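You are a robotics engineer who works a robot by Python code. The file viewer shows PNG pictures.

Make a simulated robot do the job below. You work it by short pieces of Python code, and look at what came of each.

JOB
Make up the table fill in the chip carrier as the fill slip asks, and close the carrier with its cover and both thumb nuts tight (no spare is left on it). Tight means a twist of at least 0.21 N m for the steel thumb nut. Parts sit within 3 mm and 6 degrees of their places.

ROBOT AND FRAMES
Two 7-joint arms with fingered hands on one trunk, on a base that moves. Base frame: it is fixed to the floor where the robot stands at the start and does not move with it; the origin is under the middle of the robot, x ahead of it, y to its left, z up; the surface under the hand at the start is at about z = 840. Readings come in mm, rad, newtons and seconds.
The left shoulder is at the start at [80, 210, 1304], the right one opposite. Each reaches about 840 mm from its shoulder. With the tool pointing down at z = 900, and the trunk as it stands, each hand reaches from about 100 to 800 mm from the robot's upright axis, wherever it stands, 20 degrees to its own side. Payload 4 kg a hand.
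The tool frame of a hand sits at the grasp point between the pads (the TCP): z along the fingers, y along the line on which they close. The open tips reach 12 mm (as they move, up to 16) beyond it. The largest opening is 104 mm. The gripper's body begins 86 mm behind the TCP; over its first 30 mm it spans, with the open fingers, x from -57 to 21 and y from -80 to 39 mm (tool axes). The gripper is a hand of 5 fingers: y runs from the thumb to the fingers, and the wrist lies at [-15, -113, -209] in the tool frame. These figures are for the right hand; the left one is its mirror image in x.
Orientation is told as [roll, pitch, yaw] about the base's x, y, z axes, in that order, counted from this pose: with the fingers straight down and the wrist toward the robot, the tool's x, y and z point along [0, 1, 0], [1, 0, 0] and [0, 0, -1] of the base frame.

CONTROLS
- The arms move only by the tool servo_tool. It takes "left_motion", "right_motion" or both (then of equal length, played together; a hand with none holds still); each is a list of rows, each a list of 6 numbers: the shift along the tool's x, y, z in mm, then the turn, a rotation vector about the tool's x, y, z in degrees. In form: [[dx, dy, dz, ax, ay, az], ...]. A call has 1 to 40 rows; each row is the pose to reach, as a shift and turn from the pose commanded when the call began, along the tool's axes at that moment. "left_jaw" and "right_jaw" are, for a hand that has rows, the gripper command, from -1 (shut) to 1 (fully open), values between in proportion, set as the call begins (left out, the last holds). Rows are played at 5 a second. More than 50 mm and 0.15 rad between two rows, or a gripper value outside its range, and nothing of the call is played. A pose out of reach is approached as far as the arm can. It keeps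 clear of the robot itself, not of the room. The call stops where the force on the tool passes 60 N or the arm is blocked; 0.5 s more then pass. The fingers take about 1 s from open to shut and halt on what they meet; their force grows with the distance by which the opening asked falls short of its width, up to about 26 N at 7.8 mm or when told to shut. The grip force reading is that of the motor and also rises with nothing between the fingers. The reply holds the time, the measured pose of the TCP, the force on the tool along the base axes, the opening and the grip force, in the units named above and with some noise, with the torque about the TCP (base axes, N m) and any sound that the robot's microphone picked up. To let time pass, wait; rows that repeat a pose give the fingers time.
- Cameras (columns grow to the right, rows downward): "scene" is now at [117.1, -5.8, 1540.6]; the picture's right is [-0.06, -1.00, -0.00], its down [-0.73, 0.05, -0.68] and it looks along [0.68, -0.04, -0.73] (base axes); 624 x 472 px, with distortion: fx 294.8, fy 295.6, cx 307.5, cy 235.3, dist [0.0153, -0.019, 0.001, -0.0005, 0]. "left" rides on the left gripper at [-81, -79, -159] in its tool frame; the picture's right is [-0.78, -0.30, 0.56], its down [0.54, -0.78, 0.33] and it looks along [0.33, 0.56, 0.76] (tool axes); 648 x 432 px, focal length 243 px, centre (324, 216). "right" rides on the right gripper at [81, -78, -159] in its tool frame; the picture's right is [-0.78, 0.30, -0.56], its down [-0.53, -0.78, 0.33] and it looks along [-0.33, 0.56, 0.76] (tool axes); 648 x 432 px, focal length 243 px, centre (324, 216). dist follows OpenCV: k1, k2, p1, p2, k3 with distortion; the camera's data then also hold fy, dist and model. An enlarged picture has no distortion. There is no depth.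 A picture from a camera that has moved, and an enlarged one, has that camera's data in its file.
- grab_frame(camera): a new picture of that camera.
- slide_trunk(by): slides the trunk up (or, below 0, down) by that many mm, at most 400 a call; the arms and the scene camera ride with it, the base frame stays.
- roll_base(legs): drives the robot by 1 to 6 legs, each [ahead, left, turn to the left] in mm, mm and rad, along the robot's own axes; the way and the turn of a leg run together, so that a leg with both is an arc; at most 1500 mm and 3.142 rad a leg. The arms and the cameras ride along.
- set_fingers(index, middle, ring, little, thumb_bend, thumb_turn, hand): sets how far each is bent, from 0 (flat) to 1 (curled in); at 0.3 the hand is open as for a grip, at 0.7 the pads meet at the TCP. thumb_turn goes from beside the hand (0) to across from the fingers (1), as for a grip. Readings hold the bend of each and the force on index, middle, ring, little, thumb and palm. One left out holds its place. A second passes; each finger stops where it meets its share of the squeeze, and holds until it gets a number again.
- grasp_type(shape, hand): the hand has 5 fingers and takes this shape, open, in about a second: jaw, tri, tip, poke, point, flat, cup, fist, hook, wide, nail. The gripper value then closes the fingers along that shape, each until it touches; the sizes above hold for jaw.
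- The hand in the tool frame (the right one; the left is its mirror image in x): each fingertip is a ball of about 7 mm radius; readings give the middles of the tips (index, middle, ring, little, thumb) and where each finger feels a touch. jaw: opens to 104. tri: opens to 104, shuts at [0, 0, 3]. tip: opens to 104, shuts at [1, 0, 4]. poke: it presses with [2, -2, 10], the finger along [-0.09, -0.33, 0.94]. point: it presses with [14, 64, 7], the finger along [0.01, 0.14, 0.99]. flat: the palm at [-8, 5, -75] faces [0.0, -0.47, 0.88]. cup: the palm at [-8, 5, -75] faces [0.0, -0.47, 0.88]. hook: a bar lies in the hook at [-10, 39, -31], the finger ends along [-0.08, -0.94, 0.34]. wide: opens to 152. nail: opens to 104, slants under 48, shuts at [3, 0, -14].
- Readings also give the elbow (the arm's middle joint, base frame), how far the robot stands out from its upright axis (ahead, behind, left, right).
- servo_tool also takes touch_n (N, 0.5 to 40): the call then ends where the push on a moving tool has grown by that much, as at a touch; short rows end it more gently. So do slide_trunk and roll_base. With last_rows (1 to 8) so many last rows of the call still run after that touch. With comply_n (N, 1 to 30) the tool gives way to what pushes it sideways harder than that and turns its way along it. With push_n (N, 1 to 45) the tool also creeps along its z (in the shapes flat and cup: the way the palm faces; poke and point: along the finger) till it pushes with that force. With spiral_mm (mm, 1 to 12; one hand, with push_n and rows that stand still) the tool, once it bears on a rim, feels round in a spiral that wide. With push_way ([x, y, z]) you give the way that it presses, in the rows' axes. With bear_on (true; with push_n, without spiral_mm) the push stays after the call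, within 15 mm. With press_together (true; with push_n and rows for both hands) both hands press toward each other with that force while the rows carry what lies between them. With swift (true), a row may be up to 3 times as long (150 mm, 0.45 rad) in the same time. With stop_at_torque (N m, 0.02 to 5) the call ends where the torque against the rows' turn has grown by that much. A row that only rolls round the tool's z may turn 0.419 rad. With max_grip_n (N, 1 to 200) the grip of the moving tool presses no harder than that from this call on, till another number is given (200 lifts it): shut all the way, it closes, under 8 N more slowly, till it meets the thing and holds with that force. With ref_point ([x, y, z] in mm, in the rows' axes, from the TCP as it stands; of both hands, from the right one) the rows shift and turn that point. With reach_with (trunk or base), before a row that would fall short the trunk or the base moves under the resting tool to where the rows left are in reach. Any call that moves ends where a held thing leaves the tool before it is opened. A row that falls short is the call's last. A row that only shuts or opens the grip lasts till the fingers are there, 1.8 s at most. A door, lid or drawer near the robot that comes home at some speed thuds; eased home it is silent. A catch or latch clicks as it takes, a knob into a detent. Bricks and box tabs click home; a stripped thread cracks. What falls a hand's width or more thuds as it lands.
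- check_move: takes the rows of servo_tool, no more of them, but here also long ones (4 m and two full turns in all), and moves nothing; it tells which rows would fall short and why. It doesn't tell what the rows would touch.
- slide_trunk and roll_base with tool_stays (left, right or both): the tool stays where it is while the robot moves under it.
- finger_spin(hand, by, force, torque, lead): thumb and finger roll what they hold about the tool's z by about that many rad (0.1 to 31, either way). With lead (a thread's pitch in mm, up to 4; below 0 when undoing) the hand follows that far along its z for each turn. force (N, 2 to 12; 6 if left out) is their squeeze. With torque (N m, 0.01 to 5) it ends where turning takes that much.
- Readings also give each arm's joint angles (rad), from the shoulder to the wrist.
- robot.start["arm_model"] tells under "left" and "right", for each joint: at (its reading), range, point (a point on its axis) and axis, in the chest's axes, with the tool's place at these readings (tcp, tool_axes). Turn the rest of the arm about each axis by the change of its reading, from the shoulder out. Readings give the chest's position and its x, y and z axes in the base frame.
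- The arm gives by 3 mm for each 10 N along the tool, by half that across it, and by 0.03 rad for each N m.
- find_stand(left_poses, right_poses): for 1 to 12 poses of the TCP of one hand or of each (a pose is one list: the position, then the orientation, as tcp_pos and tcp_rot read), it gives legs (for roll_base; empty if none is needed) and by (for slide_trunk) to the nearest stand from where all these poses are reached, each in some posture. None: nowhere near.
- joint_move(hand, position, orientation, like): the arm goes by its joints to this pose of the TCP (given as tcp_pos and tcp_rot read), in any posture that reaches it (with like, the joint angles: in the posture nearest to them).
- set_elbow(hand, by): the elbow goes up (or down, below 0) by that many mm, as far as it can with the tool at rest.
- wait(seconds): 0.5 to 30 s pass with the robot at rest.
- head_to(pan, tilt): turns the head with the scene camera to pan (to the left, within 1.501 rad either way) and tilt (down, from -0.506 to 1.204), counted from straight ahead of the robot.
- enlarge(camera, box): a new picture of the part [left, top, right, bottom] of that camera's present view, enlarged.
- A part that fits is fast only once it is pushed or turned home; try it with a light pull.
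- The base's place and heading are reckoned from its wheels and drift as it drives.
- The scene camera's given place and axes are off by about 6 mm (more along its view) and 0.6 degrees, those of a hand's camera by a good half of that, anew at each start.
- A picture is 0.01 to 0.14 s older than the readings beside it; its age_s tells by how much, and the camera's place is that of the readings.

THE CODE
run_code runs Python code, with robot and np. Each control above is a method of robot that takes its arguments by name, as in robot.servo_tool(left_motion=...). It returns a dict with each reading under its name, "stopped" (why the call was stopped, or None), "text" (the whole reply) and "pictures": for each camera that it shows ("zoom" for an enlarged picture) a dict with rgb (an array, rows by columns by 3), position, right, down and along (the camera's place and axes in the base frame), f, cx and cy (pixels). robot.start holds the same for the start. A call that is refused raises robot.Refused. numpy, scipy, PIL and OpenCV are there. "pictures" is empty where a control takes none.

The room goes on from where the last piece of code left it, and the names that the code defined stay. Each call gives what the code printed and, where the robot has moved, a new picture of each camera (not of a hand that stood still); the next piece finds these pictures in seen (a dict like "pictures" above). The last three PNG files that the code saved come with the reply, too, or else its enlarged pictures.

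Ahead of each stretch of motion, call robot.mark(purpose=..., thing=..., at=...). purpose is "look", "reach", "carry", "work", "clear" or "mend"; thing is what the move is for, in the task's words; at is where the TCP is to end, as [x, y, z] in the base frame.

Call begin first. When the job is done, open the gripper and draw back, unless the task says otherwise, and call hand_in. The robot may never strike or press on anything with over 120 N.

Request:
begin()

```text
The code runs in /workdir/runs/start0.
clock: 0.0
left_tcp_pos: [483.0, 162.4, 1075.5]
left_tcp_rot: [-0.001, 0.002, 0.001]
left_wrist_force: [0.2, 0.0, 0.2]
left_ft_torque: [-0.04, 0.02, -0.01]
left_opening: 103.5
left_grip_force: 0.0
left_shape: jaw
left_bend: [0.3, 0.3, 0.3, 0.3, 0.3, 0.97]
left_finger forces: [0.0, 0.1, 0.0, 0.0, 0.0, 0.1]
left_fingertips: [[-6.2, 58.0, 3.1], [11.1, 58.9, 4.1], [27.2, 60.4, -0.3], [42.7, 57.0, -18.9], [0.1, -58.8, 2.4]]
left_joint angles: [-0.072, 0.506, -0.051, 2.002, -0.052, -1.864, 0.091]
left_elbow: [208.7, 203.0, 1032.9]
right_tcp_pos: [455.8, -240.0, 1107.3]
right_tcp_rot: [0.0, 0.002, 0.0]
right_wrist_force: [-0.4, -0.5, -0.1]
right_ft_torque: [-0.03, 0.0, 0.0]
right_opening: 103.5
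right_grip_force: 0.1
right_shape: jaw
right_bend: [0.3, 0.3, 0.3, 0.3, 0.3, 0.97]
right_finger forces: [0.0, 0.0, 0.0, 0.1, 0.1, 0.0]
right_fingertips: [[6.4, 57.9, 2.4], [-11.5, 59.1, 4.3], [-28.9, 58.4, 0.5], [-42.8, 57.4, -18.9], [0.2, -59.4, 2.3]]
right_joint angles: [0.37, 0.586, -0.23, 2.101, 0.23, -2.014, 0.035]
right_elbow: [220.3, -267.0, 1042.2]
trunk travel left (down, up): [-679.0, 161.0]
robot x, y, heading: [-0.6, -2.5, 0.0]
stands out: [560.0, 270.0, 279.0, 323.0]
chest position: [1.4, -0.9, 1303.1]
chest axes: [[1.0, 0.0, -0.0024], [0.0, 1.0, 0.0003], [0.0024, -0.0003, 1.0]]
head pan, tilt: [-0.063, 0.82]
at 0 s; pictures: scene, right, left
```

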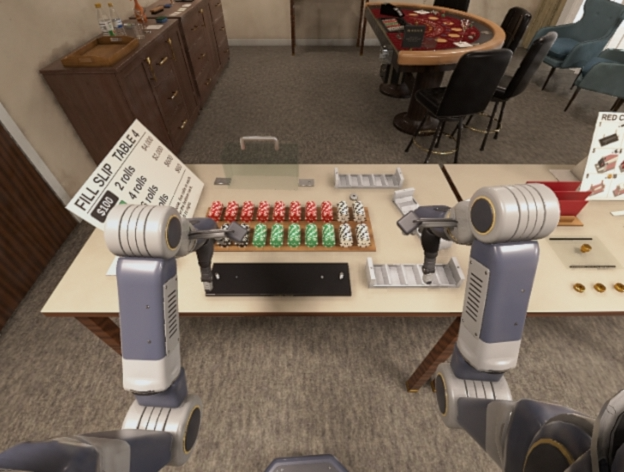

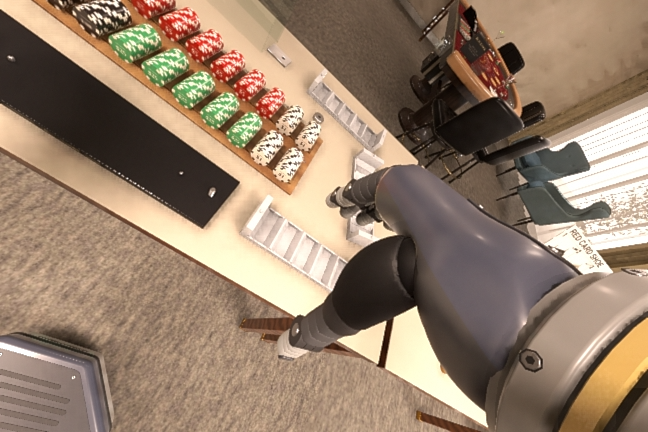

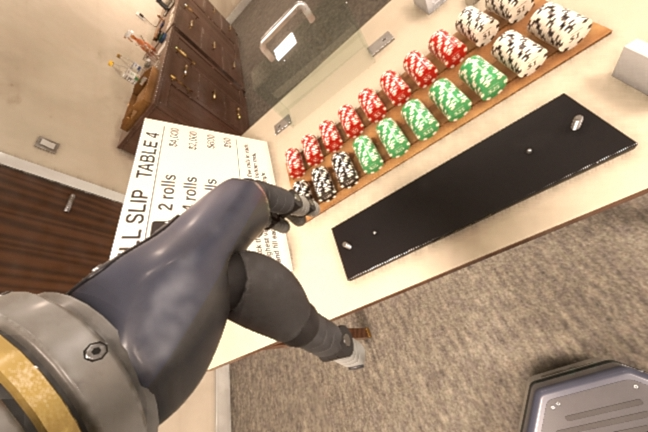

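```python
from PIL import Image
import cv2, json
def save(p,name):
    Image.fromarray(np.asarray(p['rgb']).astype('uint8')).save(name)
def z(cam,box,name):
    r=robot.enlarge(camera=cam,box=box); p=r['pictures']['zoom']; save(p,name); return p
z1=z('scene',[55,110,225,280],'a.png')
z2=z('scene',[190,120,400,310],'b.png')
z3=z('scene',[320,150,480,310],'c.png')
print({k:v for k,v in z1.items() if k!='rgb'}, z1['rgb'].shape)
print(robot.start.keys())
print(robot.start['arm_model'])
```

```text
{'position': array([ 117.1,   -5.8, 1540.6]), 'right': array([-6.34e-02, -9.98e-01, -1.00e-04]), 'down': array([-0.7313,  0.0466, -0.6805]), 'along': array([ 0.6792, -0.0431, -0.7327]), 'f': 817.5, 'cx': 776.6, 'cy': 347.9, 'age_s': 0.044} (471, 624, 3)
dict_keys(['stopped', 'text', 'clock', 'left_tcp_pos', 'left_tcp_rot', 'left_wrist_force', 'left_ft_torque', 'left_opening', 'left_grip_force', 'left_shape', 'left_bend', 'left_finger forces', 'left_fingertips', 'left_joint angles', 'left_elbow', 'right_tcp_pos', 'right_tcp_rot', 'right_wrist_force', 'right_ft_torque', 'right_opening', 'right_grip_force', 'right_shape', 'right_bend', 'right_finger forces', 'right_fingertips', 'right_joint angles', 'right_elbow', 'trunk travel left (down, up)', 'robot x, y, heading', 'stands out', 'chest position', 'chest axes', 'head pan, tilt', 'pictures', 'arm_model'])
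{'left': {'at': [-0.07103, 0.50597, -0.05044, 2.00207, -0.05201, -1.86419, 0.09146], 'range': [[-1.8675, 1.8675], [-1.15192, 2.16421], [-2.56563, 2.56563], [0.03491, 2.56563], [-2.86234, 2.86234], [-2.00713, 2.00713], [-3.00197, 3.00197]], 'point': [[76.8, 210.4, 70.2], [76.9, 210.4, 0.2], [120.6, 207.3, -78.4], [205.2, 202.2, -271.6], [245.3, 195.4, -182.3], [364.5, 177.6, -17.7], [406.8, 177.6, -73.5]], 'axis': [[-0.0024, 0.0003, 1.0], [-0.071, -0.9975, 0.0001], [-0.4855, 0.0347, 0.8736], [-0.1148, -0.9931, -0.0244], [-0.5843, 0.0874, -0.8068], [-0.0729, -0.9958, -0.0551], [-0.6047, 0.0002, 0.7965]], 'slides': [False, False, False, False, False, False, False], 'tcp': [478.7, 162.5, -226.5], 'tool_axes': [[0.0001, 1.0, -0.0002], [1.0, -0.0001, 0.0036], [0.0036, -0.0002, -1.0]]}, 'right': {'at': [0.36984, 0.58678, -0.22969, 2.10103, 0.23038, -2.01359, 0.03543], 'range': [[-1.8675, 1.8675], [-1.15192, 2.16421], [-2.56563, 2.56563], [0.03491, 2.56563], [-2.86234, 2.86234], [-2.00713, 2.00713], [-3.00197, 3.00197]], 'point': [[76.8, -209.6, 70.3], [76.9, -209.6, 0.3], [123.6, -227.7, -74.5], [215.6, -268.1, -259.9], [242.4, -260.8, -165.9], [336.2, -254.3, 15.2], [378.6, -254.4, -40.6]], 'axis': [[0.0024, -0.0003, -1.0], [-0.3615, -0.9324, -0.0006], [0.5182, -0.2004, -0.8315], [-0.1756, -0.9764, 0.1259], [0.46, 0.0317, 0.8874], [0.0278, -0.9994, 0.0213], [0.6048, -0.0001, -0.7964]], 'slides': [False, False, False, False, False, False, False], 'tcp': [450.5, -239.4, -193.6], 'tool_axes': [[0.0004, 1.0, 0.0002], [1.0, -0.0004, 0.0038], [0.0038, 0.0002, -1.0]]}}
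at 0 s; pictures: a.png, b.png, c.png
```

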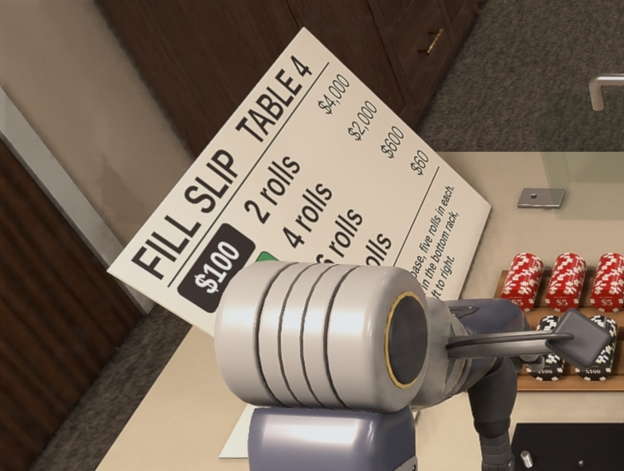

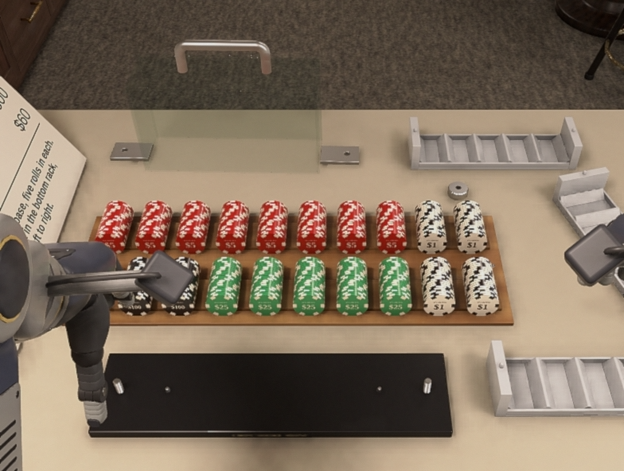

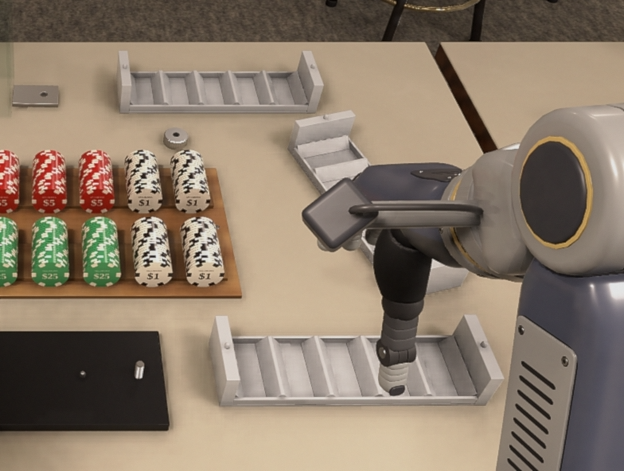

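```python
z4=z('left',[130,110,330,280],'a.png')
z5=z('left',[280,0,648,280],'b.png')
z6=z('right',[220,40,420,300],'c.png')
```

```text
at 0 s; pictures: a.png, b.png, c.png
```

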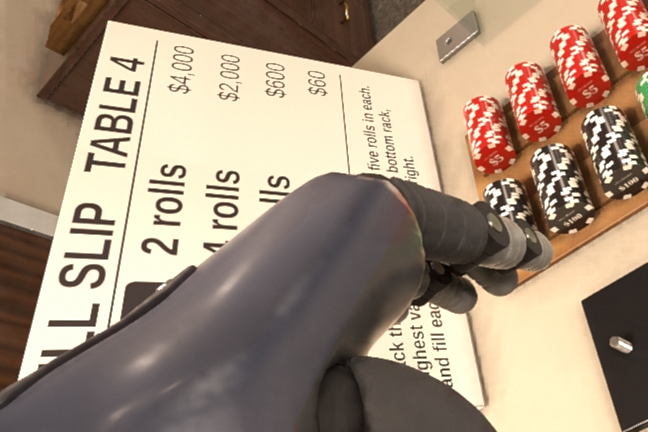

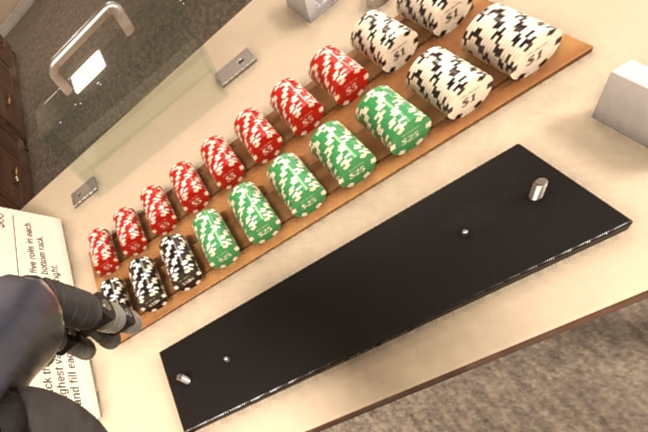

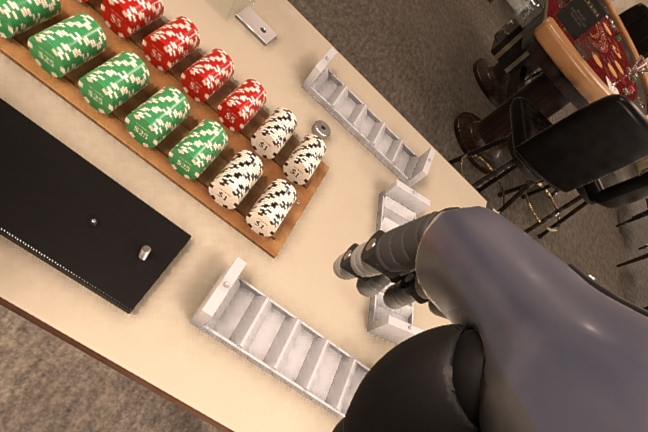

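```python
z('scene',[500,140,624,310],'a.png')
z('scene',[200,125,320,215],'b.png')
z('scene',[60,200,220,320],'c.png')
```

```text
at 0 s; pictures: a.png, b.png, c.png
```

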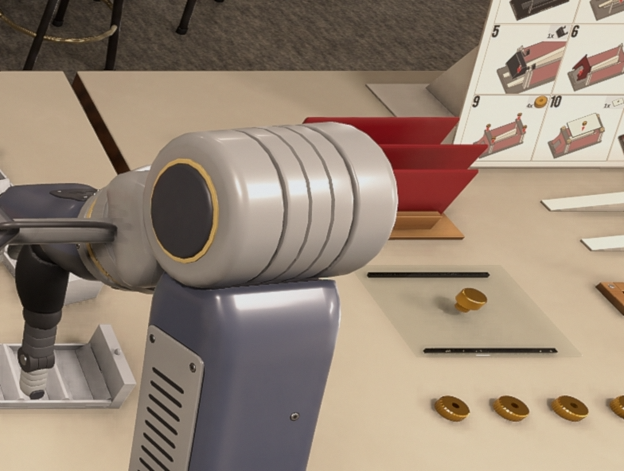

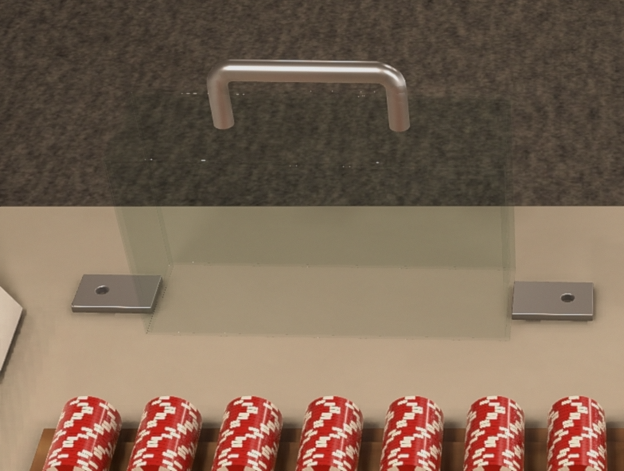

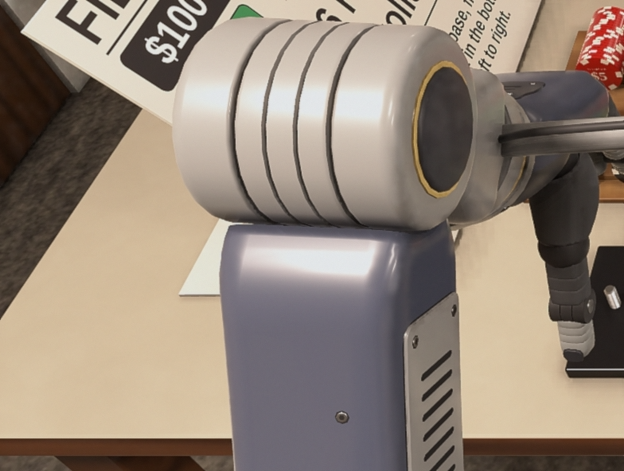

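```python
from scipy.spatial.transform import Rotation as Rot
S0=robot.start['pictures']
for k,p in S0.items(): print(k,{a:b for a,b in p.items() if a!='rgb'})
def ray(p,u,v):
    fx=p['f']; fy=p.get('fy',fx)
    if 'dist' in p and p['dist'] is not None and np.any(np.array(p['dist'])!=0):
        K=np.array([[fx,0,p['cx']],[0,fy,p['cy']],[0,0,1]])
        x,y=cv2.undistortPoints(np.array([[[u,v]]],float),K,np.array(p['dist'],float))[0,0]
    else:
        x,y=(u-p['cx'])/fx,(v-p['cy'])/fy
    d=np.array(p['along'])+x*np.array(p['right'])+y*np.array(p['down'])
    return np.array(p['position'],float), d/np.linalg.norm(d)
def onz(p,u,v,z):
    o,d=ray(p,u,v); return o+d*(z-o[2])/d[2]
def proj(p,X):
    X=np.atleast_2d(np.array(X,float))-np.array(p['position'])
    a=X@np.array(p['along']); x=X@np.array(p['right'])/a; y=X@np.array(p['down'])/a
    if 'dist' in p and p['dist'] is not None:
        k1,k2,p1,p2,k3=p['dist']; r2=x*x+y*y; k=1+k1*r2+k2*r2**2+k3*r2**3
        x,y=x*k+2*p1*x*y+p2*(r2+2*x*x), y*k+p1*(r2+2*y*y)+2*p2*x*y
    return np.stack([p['cx']+p['f']*x,p['cy']+p.get('fy',p['f'])*y],1)
def tri(*obs):
    A=np.zeros((3,3));b=np.zeros(3);rs=[]
    for p,u,v in obs:
        o,d=ray(p,u,v); M=np.eye(3)-np.outer(d,d); A+=M;b+=M@o; rs.append((o,M))
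    X=np.linalg.solve(A,b)
    return X.round(1),[round(float(np.linalg.norm(M@(X-o))),1) for o,M in rs]
np.set_printoptions(precision=1,suppress=True)
print('small pin R',tri((z2,379,389),(z5,465,232),(z6,93,222)))
print('small pin L',tri((z2,167,389),(z5,227,359)))
print('stud R top',tri((z2,428,381),(z5,542,182),(z6,147,250)))
print('stud L top',tri((z2,116,382),(z5,181,377)))
print('base far R corner',tri((z2,443,353),(z5,519,144),(z6,191,236)))
print('base far L corner',tri((z2,109,353),(z5,160,353)))
print('tray near R corner',tri((z2,513,323),(z5,593,46),(z6,276,255)))
print('nut',tri((z2,458,188),(z6,321,127)))
for n,(u,v) in dict(a=(109,353),b=(443,353),c=(452,432),d=(89,432)).items(): print(n,onz(z2,u,v,850))
```

```text
scene {'position': array([ 117.1,   -5.8, 1540.6]), 'right': array([-6.34e-02, -9.98e-01, -1.00e-04]), 'down': array([-0.7313,  0.0466, -0.6805]), 'along': array([ 0.6792, -0.0431, -0.7327]), 'f': 294.8, 'cx': 307.5, 'cy': 235.3, 'fy': 295.6, 'dist': array([ 0.0153, -0.019 ,  0.001 , -0.0005,  0.    ]), 'model': 'radial', 'age_s': 0.044}
right {'position': array([ 377.7, -158. , 1266.3]), 'right': array([ 0.2988, -0.776 ,  0.5556]), 'down': array([-0.7769, -0.5358, -0.3307]), 'along': array([ 0.5543, -0.3329, -0.7629]), 'f': 243.4, 'cx': 324.0, 'cy': 216.0, 'age_s': 0.036}
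left {'position': array([ 405. ,   81. , 1235.1]), 'right': array([-0.2972, -0.776 , -0.5564]), 'down': array([-0.7769,  0.5352, -0.3316]), 'along': array([ 0.5551,  0.3337, -0.7619]), 'f': 243.4, 'cx': 324.0, 'cy': 216.0, 'age_s': 0.033}
small pin R (array([576.9, -73.3, 866.6]), [6.0, 6.3, 0.9])
small pin L (array([553.4, 147.2, 930.4]), [3.8, 3.8])
stud R top (array([ 574.5, -127.1,  880.1]), [5.9, 6.4, 1.1])
stud L top (array([553.3, 191.2, 947.2]), [1.0, 1.0])
base far R corner (array([ 626.2, -153.2,  861. ]), [5.9, 7.0, 1.1])
base far L corner (array([580.9, 198.6, 957.7]), [0.2, 0.2])
tray near R corner (array([ 673.2, -248.1,  854.4]), [4.1, 6.9, 2.8])
nut (array([ 907.4, -217.3,  876.4]), [2.3, 2.3])
a [666.8 236.6 850. ]
b [ 641.7 -157.9  850. ]
c [ 534.2 -150.8  850. ]
d [559.2 241.8 850. ]
at 0 s; pictures: none, as the robot has not moved
```

```python
sc=S0['scene']
for n,(u,v,zz) in dict(tabFL=(43,312,840),tabF=(460,313,840),tabBack=(300,164,840),tabBackR=(440,164,840),baseTop=(305,458,250)).items(): print(n,onz(sc,u,v,zz))
zA=z('scene',[360,245,470,300],'a.png')
zB=z('scene',[325,160,435,225],'b.png')
zC=z('scene',[280,185,384,265],'c.png')
```

```text
tabFL [538.9 660.2 840. ]
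tabF [ 467.1 -425.6  840. ]
tabBack [1173.3  -41.5  840. ]
tabBackR [1135.9 -624.5  840. ]
baseTop [253.6  -5.8 250. ]
at 0 s; pictures: a.png, b.png, c.png
```

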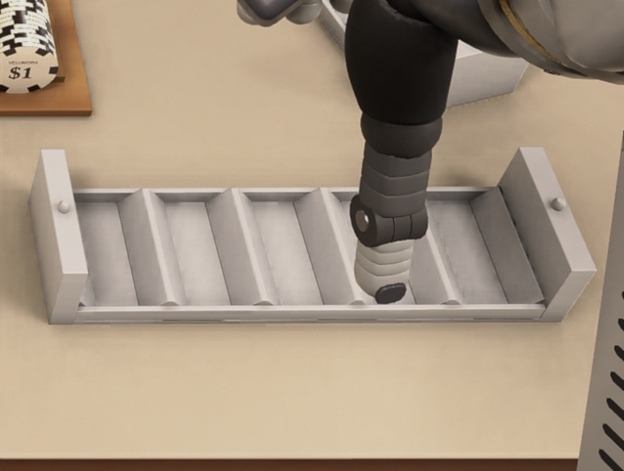

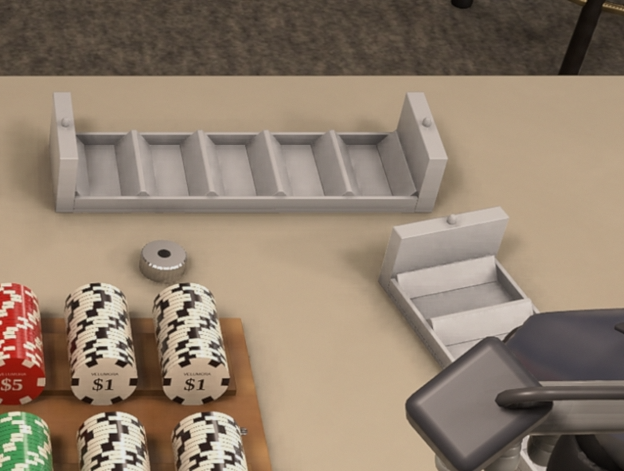

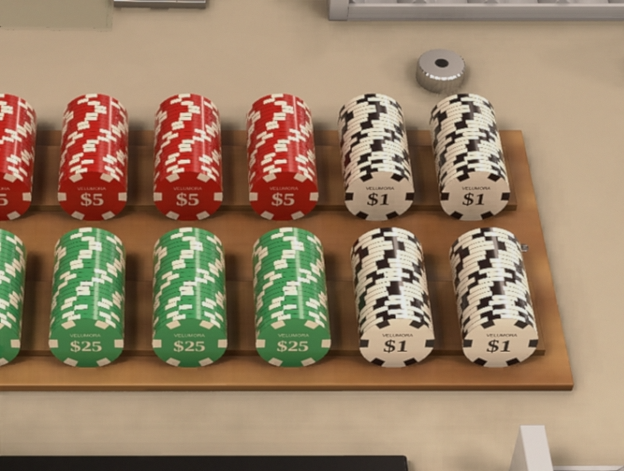

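```python
zD=z('right',[230,185,370,295],'a.png')
zE=z('right',[290,60,410,160],'b.png')
zF=z('right',[310,135,450,255],'c.png')
```

```text
at 0 s; pictures: a.png, b.png, c.png
```

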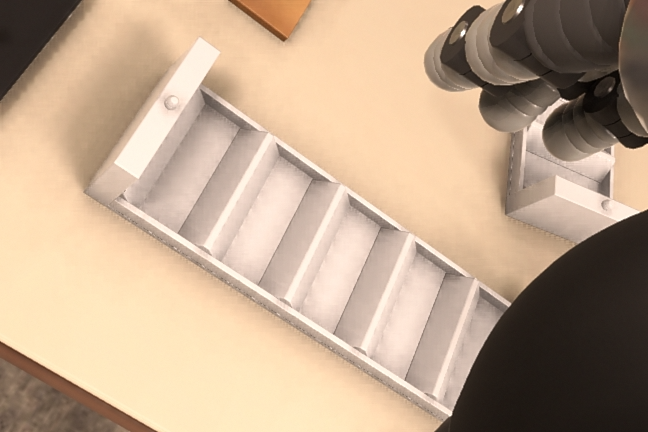

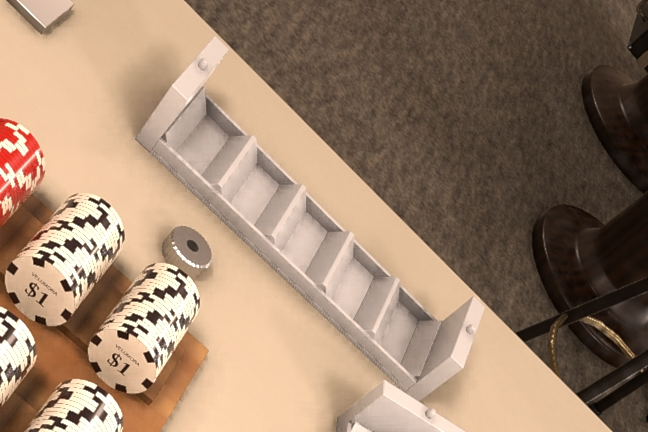

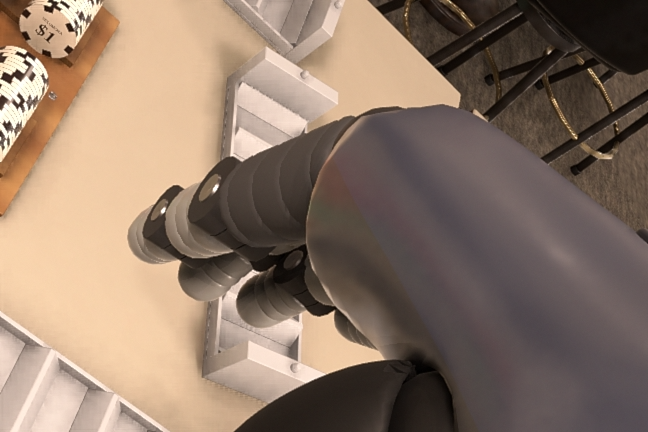

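```python
print('rackA pinL',tri((zA,64,206),(zD,171,101)))
print('rackA topL far-left',tri((zA,41,150),(zD,199,37)))
print('rackA topL near-left',tri((zA,62,274),(zD,114,162)))
print('rackA botL near-left',tri((zA,49,322),(zD,85,193)))
for n,(u,v,zz) in dict(botNL=(49,323,840),botNR=(562,321,840)).items(): print(n,onz(zA,u,v,zz))
for h in (885,890,895):
    print(h,[onz(zA,u,v,h) for u,v in [(41,150),(64,150),(62,274),(87,274),(521,148),(544,148),(572,271),(597,270),(64,206),(558,204)]])
print('rackB', onz(zB,55,211,840),onz(zB,433,212,840), tri((zB,65,122),(zE,203,64)),tri((zB,427,123),(zE,470,329)))
print('rackC', tri((zB,452,219),(zE,430,413)), onz(zB,452,219,893), onz(zF,304,74,893), onz(zF,295,367,893),onz(zF,203,376,840))
print('nut',tri((zB,164,254),(zE,193,245)),onz(zB,164,254,855),onz(zB,141,254,855),onz(zB,186,254,855))
print('tray', [onz(z2,u,v,845) for u,v in [(513,323),(493,216),(97,216)]])
for u,v in [(395,343),(498,343),(293,343),(188,343),(85,343),(378,196),(472,196),(283,196)]: print(onz(zC,u,v,866))
print('handle', [onz(z2,u,v,1000) for u,v in [(183,70),(266,72)]], tri((z2,183,71),(z5,66,92)),tri((z2,266,72),(z5,128,32)))
print('tabs', [onz(z2,u,v,848) for u,v in [(124,149),(348,153)]])
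print('studs',[onz(z2,u,v,852) for u,v in [(120,391),(427,391),(167,390),(379,390)]])
```

```text
rackA pinL (array([ 573.7, -204.7,  911.4]), [1.3, 1.3])
rackA topL far-left (array([ 611.3, -202.2,  905.8]), [1.4, 1.4])
rackA topL near-left (array([ 540.1, -197.9,  905.5]), [1.6, 1.6])
rackA botL near-left (array([ 538.1, -197.8,  868.6]), [2.2, 2.2])
botNL [ 557.1 -204.1  840. ]
botNR [ 542.3 -455.1  840. ]
885 [array([ 629.1, -208.1,  885. ]), array([ 628.3, -219.5,  885. ]), array([ 555.1, -203. ,  885. ]), array([ 554.3, -214.7,  885. ]), array([ 615.1, -447.5,  885. ]), array([ 614.4, -459. ,  885. ]), array([ 541.5, -442.2,  885. ]), array([ 541.3, -454.2,  885. ]), array([ 594.1, -212.2,  885. ]), array([ 580.1, -451.7,  885. ])]
890 [array([ 625.2, -206.5,  890. ]), array([ 624.4, -217.9,  890. ]), array([ 551.7, -201.5,  890. ]), array([ 551. , -213.1,  890. ]), array([ 611.3, -444.2,  890. ]), array([ 610.6, -455.5,  890. ]), array([ 538.3, -438.9,  890. ]), array([ 538.1, -450.8,  890. ]), array([ 590.4, -210.7,  890. ]), array([ 576.5, -448.3,  890. ])]
895 [array([ 621.3, -205. ,  895. ]), array([ 620.5, -216.3,  895. ]), array([ 548.4, -200. ,  895. ]), array([ 547.6, -211.5,  895. ]), array([ 607.5, -440.8,  895. ]), array([ 606.8, -452.1,  895. ]), array([ 535.1, -435.6,  895. ]), array([ 534.9, -447.4,  895. ]), array([ 586.8, -209.1,  895. ]), array([ 573. , -444.9,  895. ])]
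rackB [1003.5 -165.9  840. ] [ 986.3 -418.4  840. ] (array([1014.3, -168.8,  902.1]), [1.4, 1.4]) (array([1007.4, -406.5,  896.9]), [0.4, 0.4])
rackC (array([ 919.4, -399.9,  887.7]), [0.2, 0.2]) [ 913.  -396.9  893. ] [ 911.7 -396.   893. ] [ 676.8 -449.2  893. ] [ 668.3 -419.3  840. ]
nut (array([ 918.3, -221.2,  869.1]), [0.9, 0.9]) [ 936.4 -226.3  855. ] [ 937.3 -211.7  855. ] [ 935.5 -240.4  855. ]
tray [array([ 686.3, -252.6,  845. ]), array([ 883.7, -268. ,  845. ]), array([919.3, 292.8, 845. ])]
[ 702.2 -160.7  866. ]
[ 698.9 -213.7  866. ]
[ 705.6 -108.2  866. ]
[709.  -54.1 866. ]
[712.4  -1.1 866. ]
[ 811.3 -167.8  866. ]
[ 808.  -220.2  866. ]
[ 814.7 -114.9  866. ]
handle [array([1039.2,  157.1, 1000. ]), array([1026.7,   42.5, 1000. ])] (array([1073.2,  169.8,  979.2]), [6.4, 6.4]) (array([1078.5,   47.8,  970.8]), [2.9, 2.9])
tabs [array([1071.5,  275.1,  848. ]), array([1039.1,  -72.4,  848. ])]
studs [array([609.8, 215.3, 852. ]), array([ 587.8, -131. ,  852. ]), array([607.8, 162.4, 852. ]), array([592.6, -77. , 852. ])]
at 0 s; pictures: none, as the robot has not moved
```

```python
yw=-0.064
R=[[585,-330,855,0,0,yw],[1035,-290,855,0,0,yw],[795,-422,855,0,0,1.79],[595,43,865,0,0,yw],[595,43,1050,0,0,yw],[930,-224,850,0,0,yw],[845,-220,870,0,0,yw],[588,-131,870,0,0,yw]]
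L=[[1060,100,1010,0,0,yw],[1060,100,1100,0,0,yw],[595,43,1180,0,0,yw],[595,43,1020,0,0,yw],[610,215,870,0,0,yw],[745,210,870,0,0,yw]]
r=robot.find_stand(left_poses=L,right_poses=R); print(r['text'])
R[2][5]=-1.35
r=robot.find_stand(left_poses=L,right_poses=R); print(r['text'])
r=robot.find_stand(right_poses=R); print(r['text'])
r=robot.find_stand(left_poses=L); print(r['text'])
print('slip br',onz(z1,491,208,842), tri((z1,491,208),(z4,417,80)), tri((z1,305,27),(z4,107,21)))
print('slip bl',onz(z4,485,405,842))
print('legs',onz(sc,412,388,0),onz(sc,120,350,400))
```

```text
legs: None
by: None
legs: [[450.0, 75.0, 0.0]]
by: 100.0
legs: [[450.0, 0.0, 0.0]]
by: 0.0
legs: [[450.0, 75.0, 0.0]]
by: 100.0
slip br [1054.1  331.6  842. ] (array([1025.5,  327.9,  858.8]), [6.7, 6.7]) (array([1028.4,  469.2, 1113.1]), [7.4, 7.4])
slip bl [622.1 363.2 842. ]
legs [ 516.5 -534.8    0. ] [618.1 689.6 400. ]
at 0 s; pictures: scene
```

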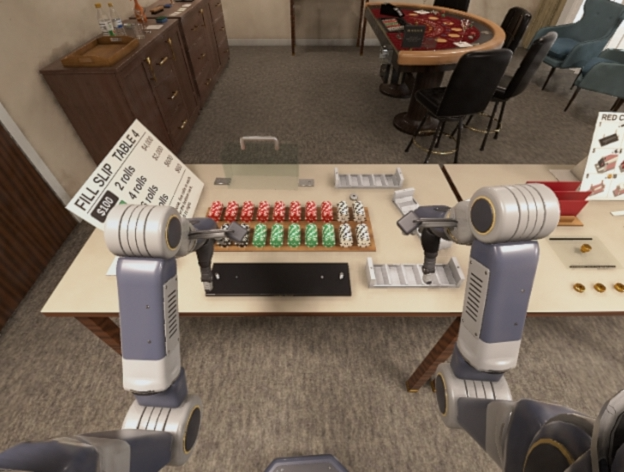

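```python
robot.mark(purpose='look',thing='table edge and chip carrier',at=[455.8,-240.0,1107.3])
r=robot.head_to(pan=0.0,tilt=1.15); print(r['text'])
```

```text
clock: 1.2
left_tcp_pos: [483.2, 162.1, 1076.0]
left_tcp_rot: [-0.001, 0.002, 0.001]
left_wrist_force: [-0.1, -0.5, 0.0]
left_ft_torque: [0.02, 0.03, -0.01]
left_opening: 103.5
left_grip_force: 0.1
left_shape: jaw
left_bend: [0.3, 0.3, 0.3, 0.3, 0.3, 0.97]
left_finger forces: [0.0, 0.0, 0.0, 0.1, 0.0, 0.0]
left_fingertips: [[-6.2, 58.0, 3.1], [11.1, 58.9, 4.1], [27.2, 60.4, -0.3], [42.7, 57.0, -18.9], [0.1, -58.8, 2.4]]
left_joint angles: [-0.072, 0.51, -0.051, 2.0, -0.052, -1.866, 0.093]
left_elbow: [208.7, 203.0, 1032.9]
right_tcp_pos: [456.0, -240.2, 1107.7]
right_tcp_rot: [0.001, 0.002, 0.0]
right_wrist_force: [0.5, 0.4, 0.8]
right_ft_torque: [0.01, 0.0, 0.03]
right_opening: 103.5
right_grip_force: 0.0
right_shape: jaw
right_bend: [0.3, 0.3, 0.3, 0.3, 0.3, 0.97]
right_finger forces: [0.0, 0.0, 0.0, 0.0, 0.0, 0.1]
right_fingertips: [[6.4, 57.9, 2.4], [-11.5, 59.1, 4.3], [-28.9, 58.4, 0.5], [-42.8, 57.4, -18.9], [0.2, -59.4, 2.3]]
right_joint angles: [0.37, 0.59, -0.229, 2.1, 0.232, -2.016, 0.035]
right_elbow: [216.9, -266.6, 1042.6]
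trunk travel left (down, up): [-679.0, 161.0]
robot x, y, heading: [-0.6, -2.5, 0.0]
stands out: [560.0, 270.0, 279.0, 323.0]
chest position: [1.4, -0.9, 1303.1]
chest axes: [[1.0, 0.0, -0.0024], [0.0, 1.0, 0.0003], [0.0024, -0.0003, 1.0]]
head pan, tilt: [0.0, 1.15]
at 1 s; pictures: scene
```

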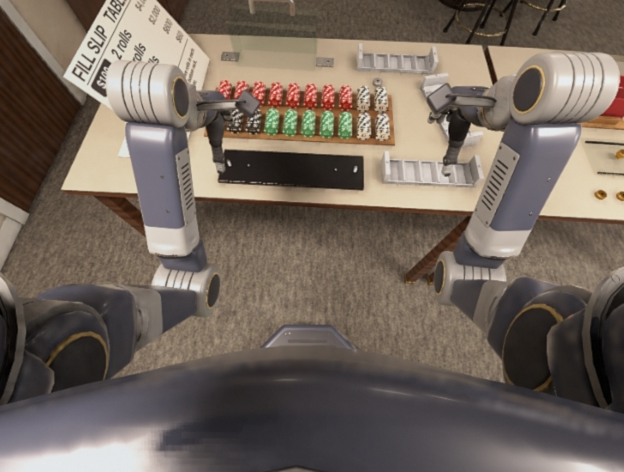

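```python
S1=seen['scene']; print({a:b for a,b in S1.items() if a!='rgb'})
R0=np.array([[0,1,0],[1,0,0],[0,0,-1]],float).T
def rpy2R(rpy): return Rot.from_euler('xyz',rpy).as_matrix()@R0
def R2rpy(R): return Rot.from_matrix(R@R0.T).as_euler('xyz')
def rel(p0,Rc,p1,R1):
    return list(Rc.T@(np.array(p1,float)-p0))+list(np.degrees(Rot.from_matrix(Rc.T@R1).as_rotvec()))
last=r
p0=np.array(last['right_tcp_pos']);Rc=rpy2R(last['right_tcp_rot'])
rows=[rel(p0,Rc,[x,0,800],rpy2R([0,0,1.4])) for x in (350,300,250,200,170,140,110,80,50,20)]
r=robot.check_move(right_motion=rows); print(r['text'])
```

```text
{'position': array([  95.6,   -0.5, 1516.2]), 'right': array([-0., -1., -0.]), 'down': array([-0.9,  0. , -0.4]), 'along': array([ 0.4,  0. , -0.9]), 'f': 294.8, 'cx': 307.5, 'cy': 235.3, 'fy': 295.6, 'dist': array([ 0., -0.,  0., -0.,  0.]), 'model': 'radial', 'age_s': 0.032}
every row is in reach
right fingertips at the last pose, as now bent (base frame): [[23.0, 59.0, 797.0], [40.0, 57.0, 796.0], [57.0, 54.0, 800.0], [71.0, 49.0, 819.0], [9.0, -58.0, 798.0]]
at 1 s; pictures: scene
```

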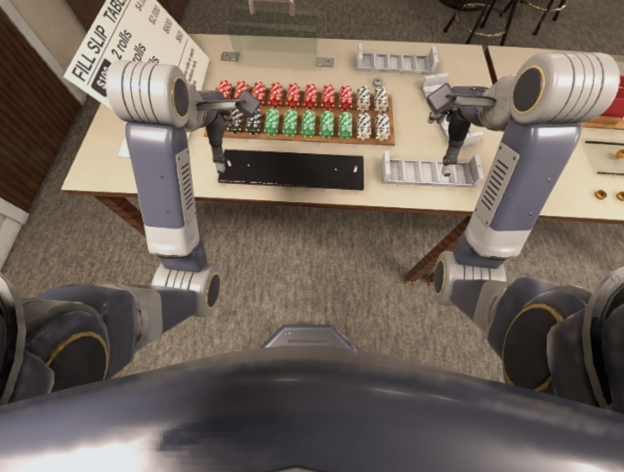

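```python
np.set_printoptions(precision=2,suppress=True)
for zz in (830,760):
    rows=[rel(p0,Rc,[x,0,zz],rpy2R([0,0,1.4])) for x in (200,100,50,0,-30,-60,-90,-120,-150,-200)]
    r=robot.check_move(right_motion=rows); print(r['text'])
```

```text
right hand would fall short: row 5, 6, 7, 8, 9, 10 (row 5: the arm would meet the robot's body; short by 7.0 mm and 0.0 rad; no clear posture reaches the last pose from here; it does with the base 100.0 mm ahead and 0.0 to the left; with reach_with the robot looks for a place from which the rows are in reach)
right fingertips at the last pose, as now bent (base frame): [[-197.0, 59.0, 826.0], [-180.0, 57.0, 825.0], [-163.0, 54.0, 829.0], [-149.0, 49.0, 848.0], [-211.0, -58.0, 827.0]]
right hand would fall short: row 5, 6, 7, 8, 9, 10 (row 5: the arm would meet the robot's body; short by 7.0 mm and 0.0 rad; no clear posture reaches the last pose from here; it does with the base 100.0 mm ahead and 0.0 to the left; with reach_with the robot looks for a place from which the rows are in reach)
right fingertips at the last pose, as now bent (base frame): [[-197.0, 59.0, 756.0], [-180.0, 57.0, 755.0], [-163.0, 54.0, 759.0], [-149.0, 50.0, 778.0], [-211.0, -57.0, 757.0]]
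at 1 s; pictures: scene
```

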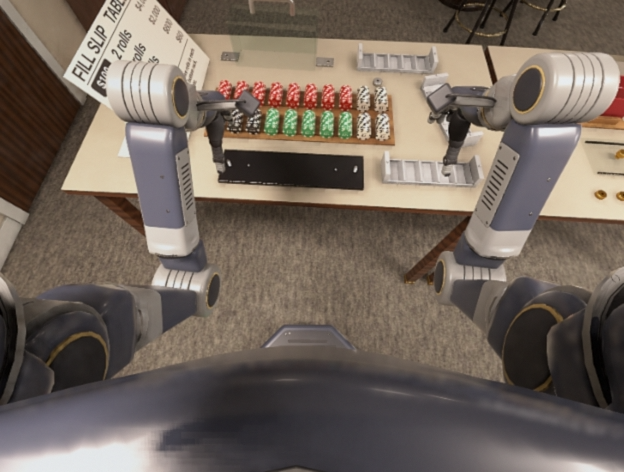

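```python
def chk(hand,poses,st=None):
    st=st or last
    p0=np.array(st[hand+'_tcp_pos']);Rc=rpy2R(st[hand+'_tcp_rot'])
    rows=[rel(p0,Rc,p[:3],rpy2R(p[3:]) if len(p)==6 else rpy2R([0,0,p[3] if len(p)==4 else 0])) for p in poses]
    r=robot.check_move(**{hand+'_motion':rows}); print(hand,'|',r['text'].split('\n')[0]); return r
chk('right',[[245,-332,950],[245,-332,850],[245,-332,950],[235,40,950],[235,40,860],[235,40,1020]])
chk('right',[[691,-263,950],[691,-263,850],[691,-263,950],[235,40,1020]])
chk('right',[[460,-410,950,1.85],[460,-410,850,1.85]])
chk('right',[[460,-410,950,-1.29],[460,-410,850,-1.29]])
chk('right',[[587,-206,850],[587,-206,950],[235,-133,950],[235,-133,860],[235,-133,860,0.6],[235,-133,860,-0.6]])
chk('right',[[385,215,950],[385,215,865],[235,128,950],[235,128,875]])
chk('left',[[686,128,1080],[686,128,1000],[686,128,1100],[235,40,1190],[235,40,1010]])
chk('left',[[385,215,865],[235,128,950],[235,-48,950],[235,-48,875],[495,-100,950],[495,-100,865],[235,213,950],[235,213,860],[235,213,860,.6],[235,213,860,-.6]])
```

```text
right | right hand would fall short: row 4, 5, 6 (row 4: the arm would meet the robot's body; short by 244.0 mm and 0.0 rad; another posture of the arm reaches the last pose; with reach_with the robot looks for a place from which the rows are in reach)
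right | every row is in reach
right | every row is in reach
right | every row is in reach
right | every row is in reach
right | right hand would fall short: row 1, 2, 3, 4 (row 1: the arm would meet the other arm; short by 93.0 mm and 0.0 rad; another posture of the arm reaches the last pose; with reach_with the robot looks for a place from which the rows are in reach)
left | left hand would fall short: row 4, 5 (row 4: the arm would meet the robot's body; short by 58.0 mm and 0.0 rad; another posture of the arm reaches the last pose; with reach_with the robot looks for a place from which the rows are in reach)
left | every row is in reach
at 1 s; pictures: scene
```

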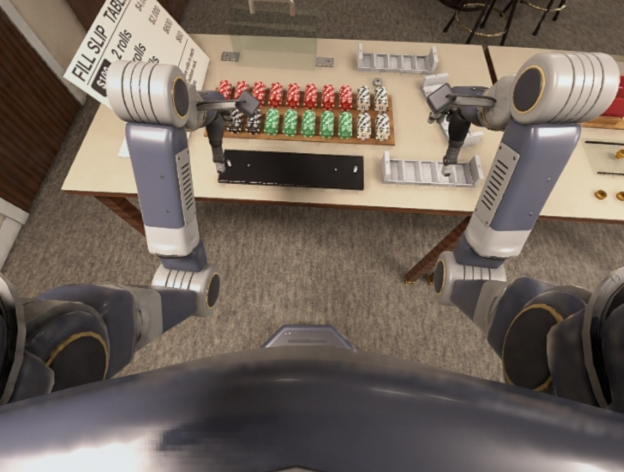

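```python
def layout(D,Y):
    T=dict(base=(595,80),A=(605,-292),C=(820,-370),B=(1051,-223),cov=(1046,168),nut=(947,-166))
    return {k:[v[0]-D,v[1]-Y] for k,v in T.items()}
for D,Y in [(325,40),(310,40)]:
    l=layout(D,Y); print(D,Y,l)
    chk('right',[l['A']+[950],l['A']+[850],l['A']+[930],l['base']+[930],l['base']+[860],l['base']+[1020]])
    chk('right',[l['B']+[950],l['B']+[850],l['B']+[950],l['base']+[1020]])
    chk('right',[l['B']+[1000],l['B']+[950]])
    chk('left',[l['cov']+[1080],l['cov']+[1000],l['cov']+[1100],[l['base'][0]+120,l['base'][1],1190],l['base']+[1190],l['base']+[1010]])
```

```text
325 40 {'base': [270, 40], 'A': [280, -332], 'C': [495, -410], 'B': [726, -263], 'cov': [721, 128], 'nut': [622, -206]}
right | right hand would fall short: row 4, 5, 6 (row 4: the arm would meet the robot's body; short by 216.0 mm and 0.0 rad; another posture of the arm reaches the last pose; with reach_with the robot looks for a place from which the rows are in reach)
right | every row is in reach
right | every row is in reach
left | left hand would fall short: row 5, 6 (row 5: the arm would meet the robot's body; short by 6.0 mm and 0.0 rad; another posture of the arm reaches the last pose; with reach_with the robot looks for a place from which the rows are in reach)
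310 40 {'base': [285, 40], 'A': [295, -332], 'C': [510, -410], 'B': [741, -263], 'cov': [736, 128], 'nut': [637, -206]}
right | every row is in reach
right | every row is in reach
right | every row is in reach
left | every row is in reach
at 1 s; pictures: scene
```

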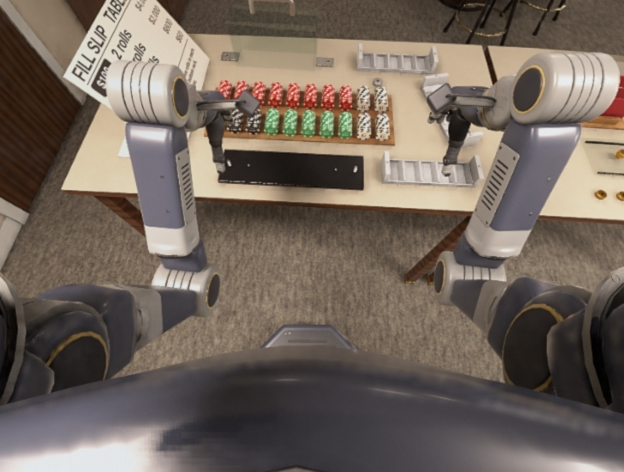

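```python
import time,pickle
SIZE=dict(scene=(624,472),left=(648,432),right=(648,432))
def hires(cam,box=None,k=3):
    W,H=SIZE[cam]; box=box or [0,0,W,H]
    tw,th=W/k,H/k
    nx=max(1,int(np.ceil((box[2]-box[0])/(tw*0.94)))); ny=max(1,int(np.ceil((box[3]-box[1])/(th*0.94))))
    xs=np.linspace(box[0],max(box[0],box[2]-tw),nx); ys=np.linspace(box[1],max(box[1],box[3]-th),ny)
    xs=np.clip(xs,0,W-tw); ys=np.clip(ys,0,H-th)
    tiles=[robot.enlarge(camera=cam,box=[float(x),float(y),float(x+tw),float(y+th)])['pictures']['zoom'] for y in ys for x in xs]
    f=float(np.median([t['f'] for t in tiles]))
    x0=min(-t['cx']/t['f'] for t in tiles); y0=min(-t['cy']/t['f'] for t in tiles)
    x1=max((t['rgb'].shape[1]-t['cx'])/t['f'] for t in tiles); y1=max((t['rgb'].shape[0]-t['cy'])/t['f'] for t in tiles)
    w,h=int((x1-x0)*f),int((y1-y0)*f); cx,cy=-x0*f,-y0*f
    img=np.zeros((h,w,3),np.uint8)
    for t in tiles:
        s=f/t['f']; M=np.array([[s,0,cx-s*t['cx']],[0,s,cy-s*t['cy']]])
        im=cv2.warpAffine(np.asarray(t['rgb']).astype(np.uint8),M,(w,h),flags=cv2.INTER_CUBIC,borderMode=cv2.BORDER_REPLICATE)
        m=cv2.warpAffine(np.full(t['rgb'].shape[:2],255,np.uint8),M,(w,h),flags=cv2.INTER_NEAREST)>0
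        img[m]=im[m]
    out={a:np.mean([np.array(t[a],float) for t in tiles],0) for a in ('position','right','down','along')}
    out.update(rgb=img,f=f,cx=cx,cy=cy,cam=cam); 
    out['_spread']=float(np.ptp([t['position'] for t in tiles],axis=0).max())
    return out
V={}
t0=time.time()
V['s0']=hires('scene',[40,0,540,230],3); V['l0']=hires('left',[130,0,648,300],3); V['r0']=hires('right',[0,0,430,300],3)
print(time.time()-t0,[ (k,v['rgb'].shape,v['_spread']) for k,v in V.items()])
robot.mark(purpose='reach',thing='racks and chip carrier on the table',at=[757,-239,1107])
r=robot.roll_base(legs=[[316,42,-0.064]]); last=r; print(r['text'])
save(V['s0'],'a.png')
```

```text
12.8684561252594 [('s0', (699, 1520, 3), 0.0), ('l0', (900, 1554, 3), 0.0), ('r0', (900, 1290, 3), 0.0)]
clock: 4.1
left_tcp_pos: [808.8, 157.9, 1074.6]
left_tcp_rot: [0.001, 0.003, -0.07]
left_wrist_force: [1.0, 0.1, 0.7]
left_ft_torque: [-0.02, 0.01, 0.02]
left_opening: 103.5
left_grip_force: 0.0
left_shape: jaw
left_bend: [0.3, 0.3, 0.3, 0.3, 0.3, 0.97]
left_finger forces: [0.1, 0.0, 0.0, 0.0, 0.1, 0.0]
left_fingertips: [[-6.2, 58.0, 3.1], [11.1, 58.9, 4.1], [27.2, 60.4, -0.3], [42.7, 57.0, -18.9], [0.1, -58.8, 2.4]]
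left_joint angles: [-0.072, 0.508, -0.051, 2.0, -0.052, -1.866, 0.091]
left_elbow: [534.3, 217.5, 1032.5]
right_tcp_pos: [752.2, -240.3, 1107.7]
right_tcp_rot: [0.001, 0.003, -0.071]
right_wrist_force: [-0.3, 0.6, 0.3]
right_ft_torque: [0.01, 0.0, -0.03]
right_opening: 103.5
right_grip_force: 0.0
right_shape: jaw
right_bend: [0.3, 0.3, 0.3, 0.3, 0.3, 0.97]
right_finger forces: [0.0, 0.0, 0.0, 0.1, 0.1, 0.1]
right_fingertips: [[6.4, 57.9, 2.4], [-11.5, 59.1, 4.3], [-28.9, 58.4, 0.5], [-42.8, 57.4, -18.9], [0.2, -59.4, 2.3]]
right_joint angles: [0.37, 0.588, -0.229, 2.098, 0.23, -2.014, 0.035]
right_elbow: [513.5, -253.5, 1043.2]
trunk travel left (down, up): [-679.0, 161.0]
robot x, y, heading: [314.0, 32.5, -0.073]
stands out: [561.0, 270.0, 279.0, 323.0]
chest position: [318.2, 29.6, 1303.2]
chest axes: [[0.9976, -0.0699, -0.0031], [0.0699, 0.9976, 0.0002], [0.0031, -0.0004, 1.0]]
head pan, tilt: [0.0, 1.15]
at 4 s; pictures: scene, right, left, a.png
```

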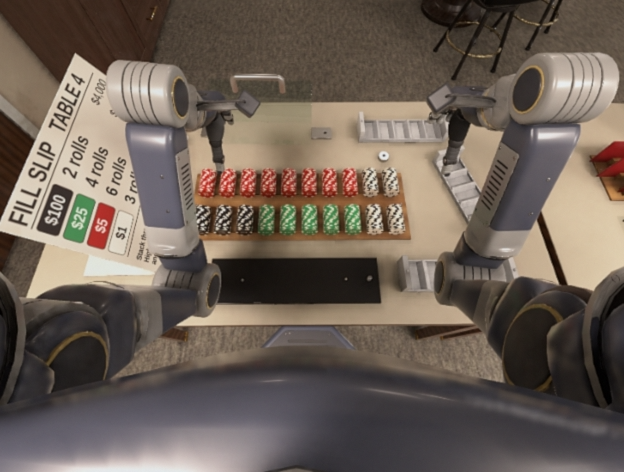

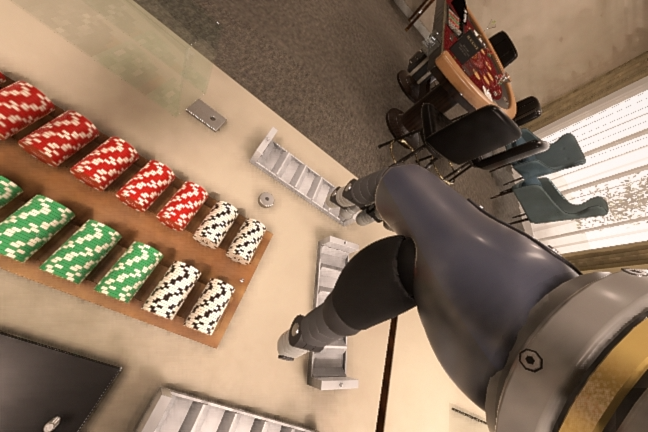

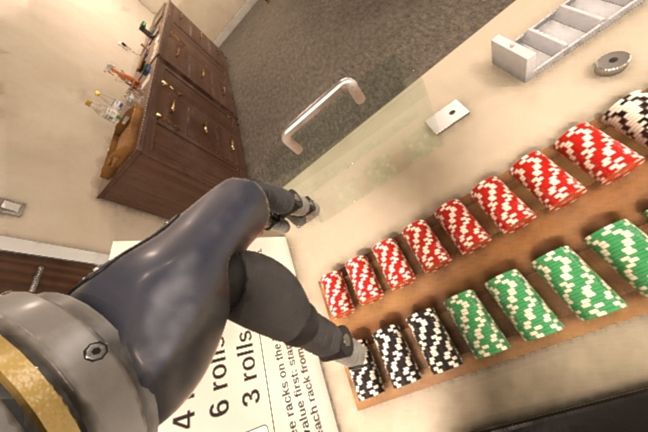

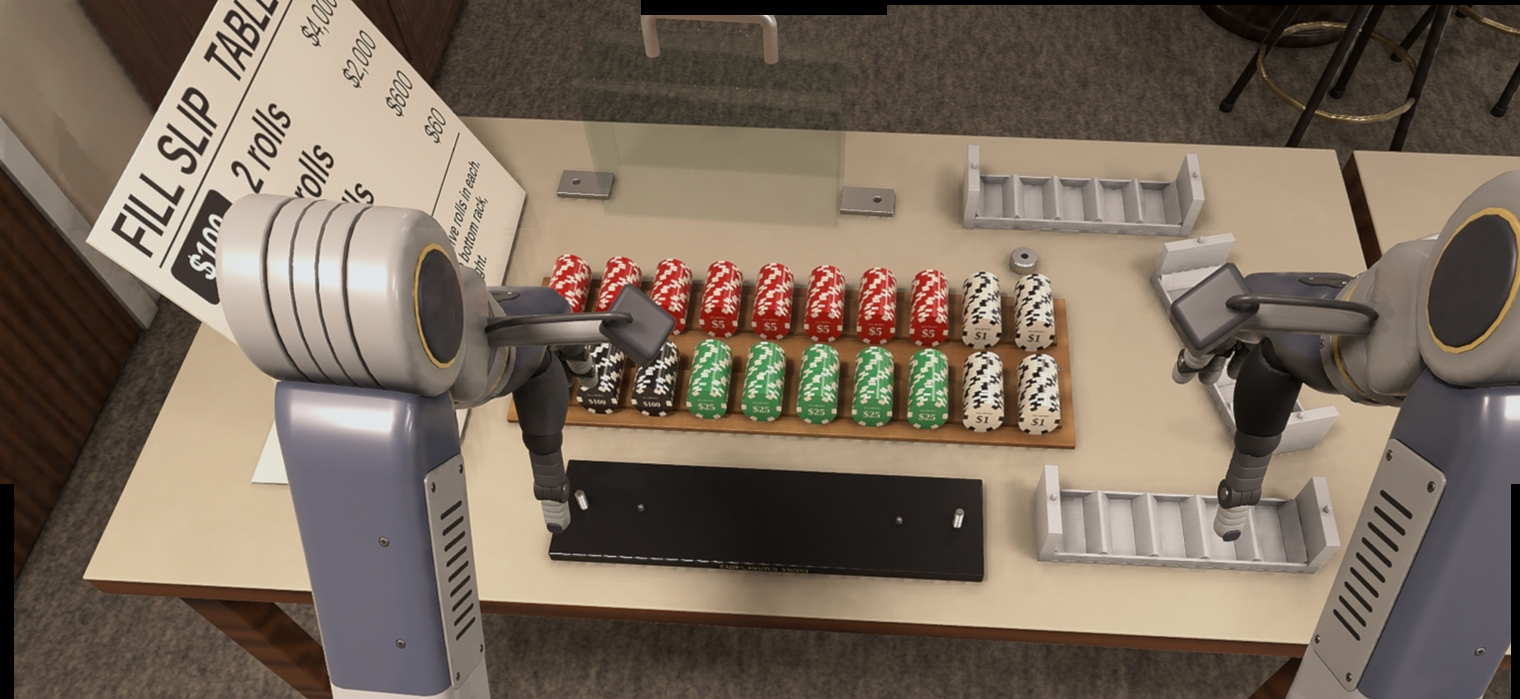

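```python
V['s1']=hires('scene',[0,60,624,335],3); V['l1']=hires('left',[180,0,648,432],3); V['r1']=hires('right',[0,60,480,432],3)
save(V['s1'],'a.png');save(V['l1'],'b.png');save(V['r1'],'c.png')
```

```text
at 4 s; pictures: a.png, b.png, c.png
```

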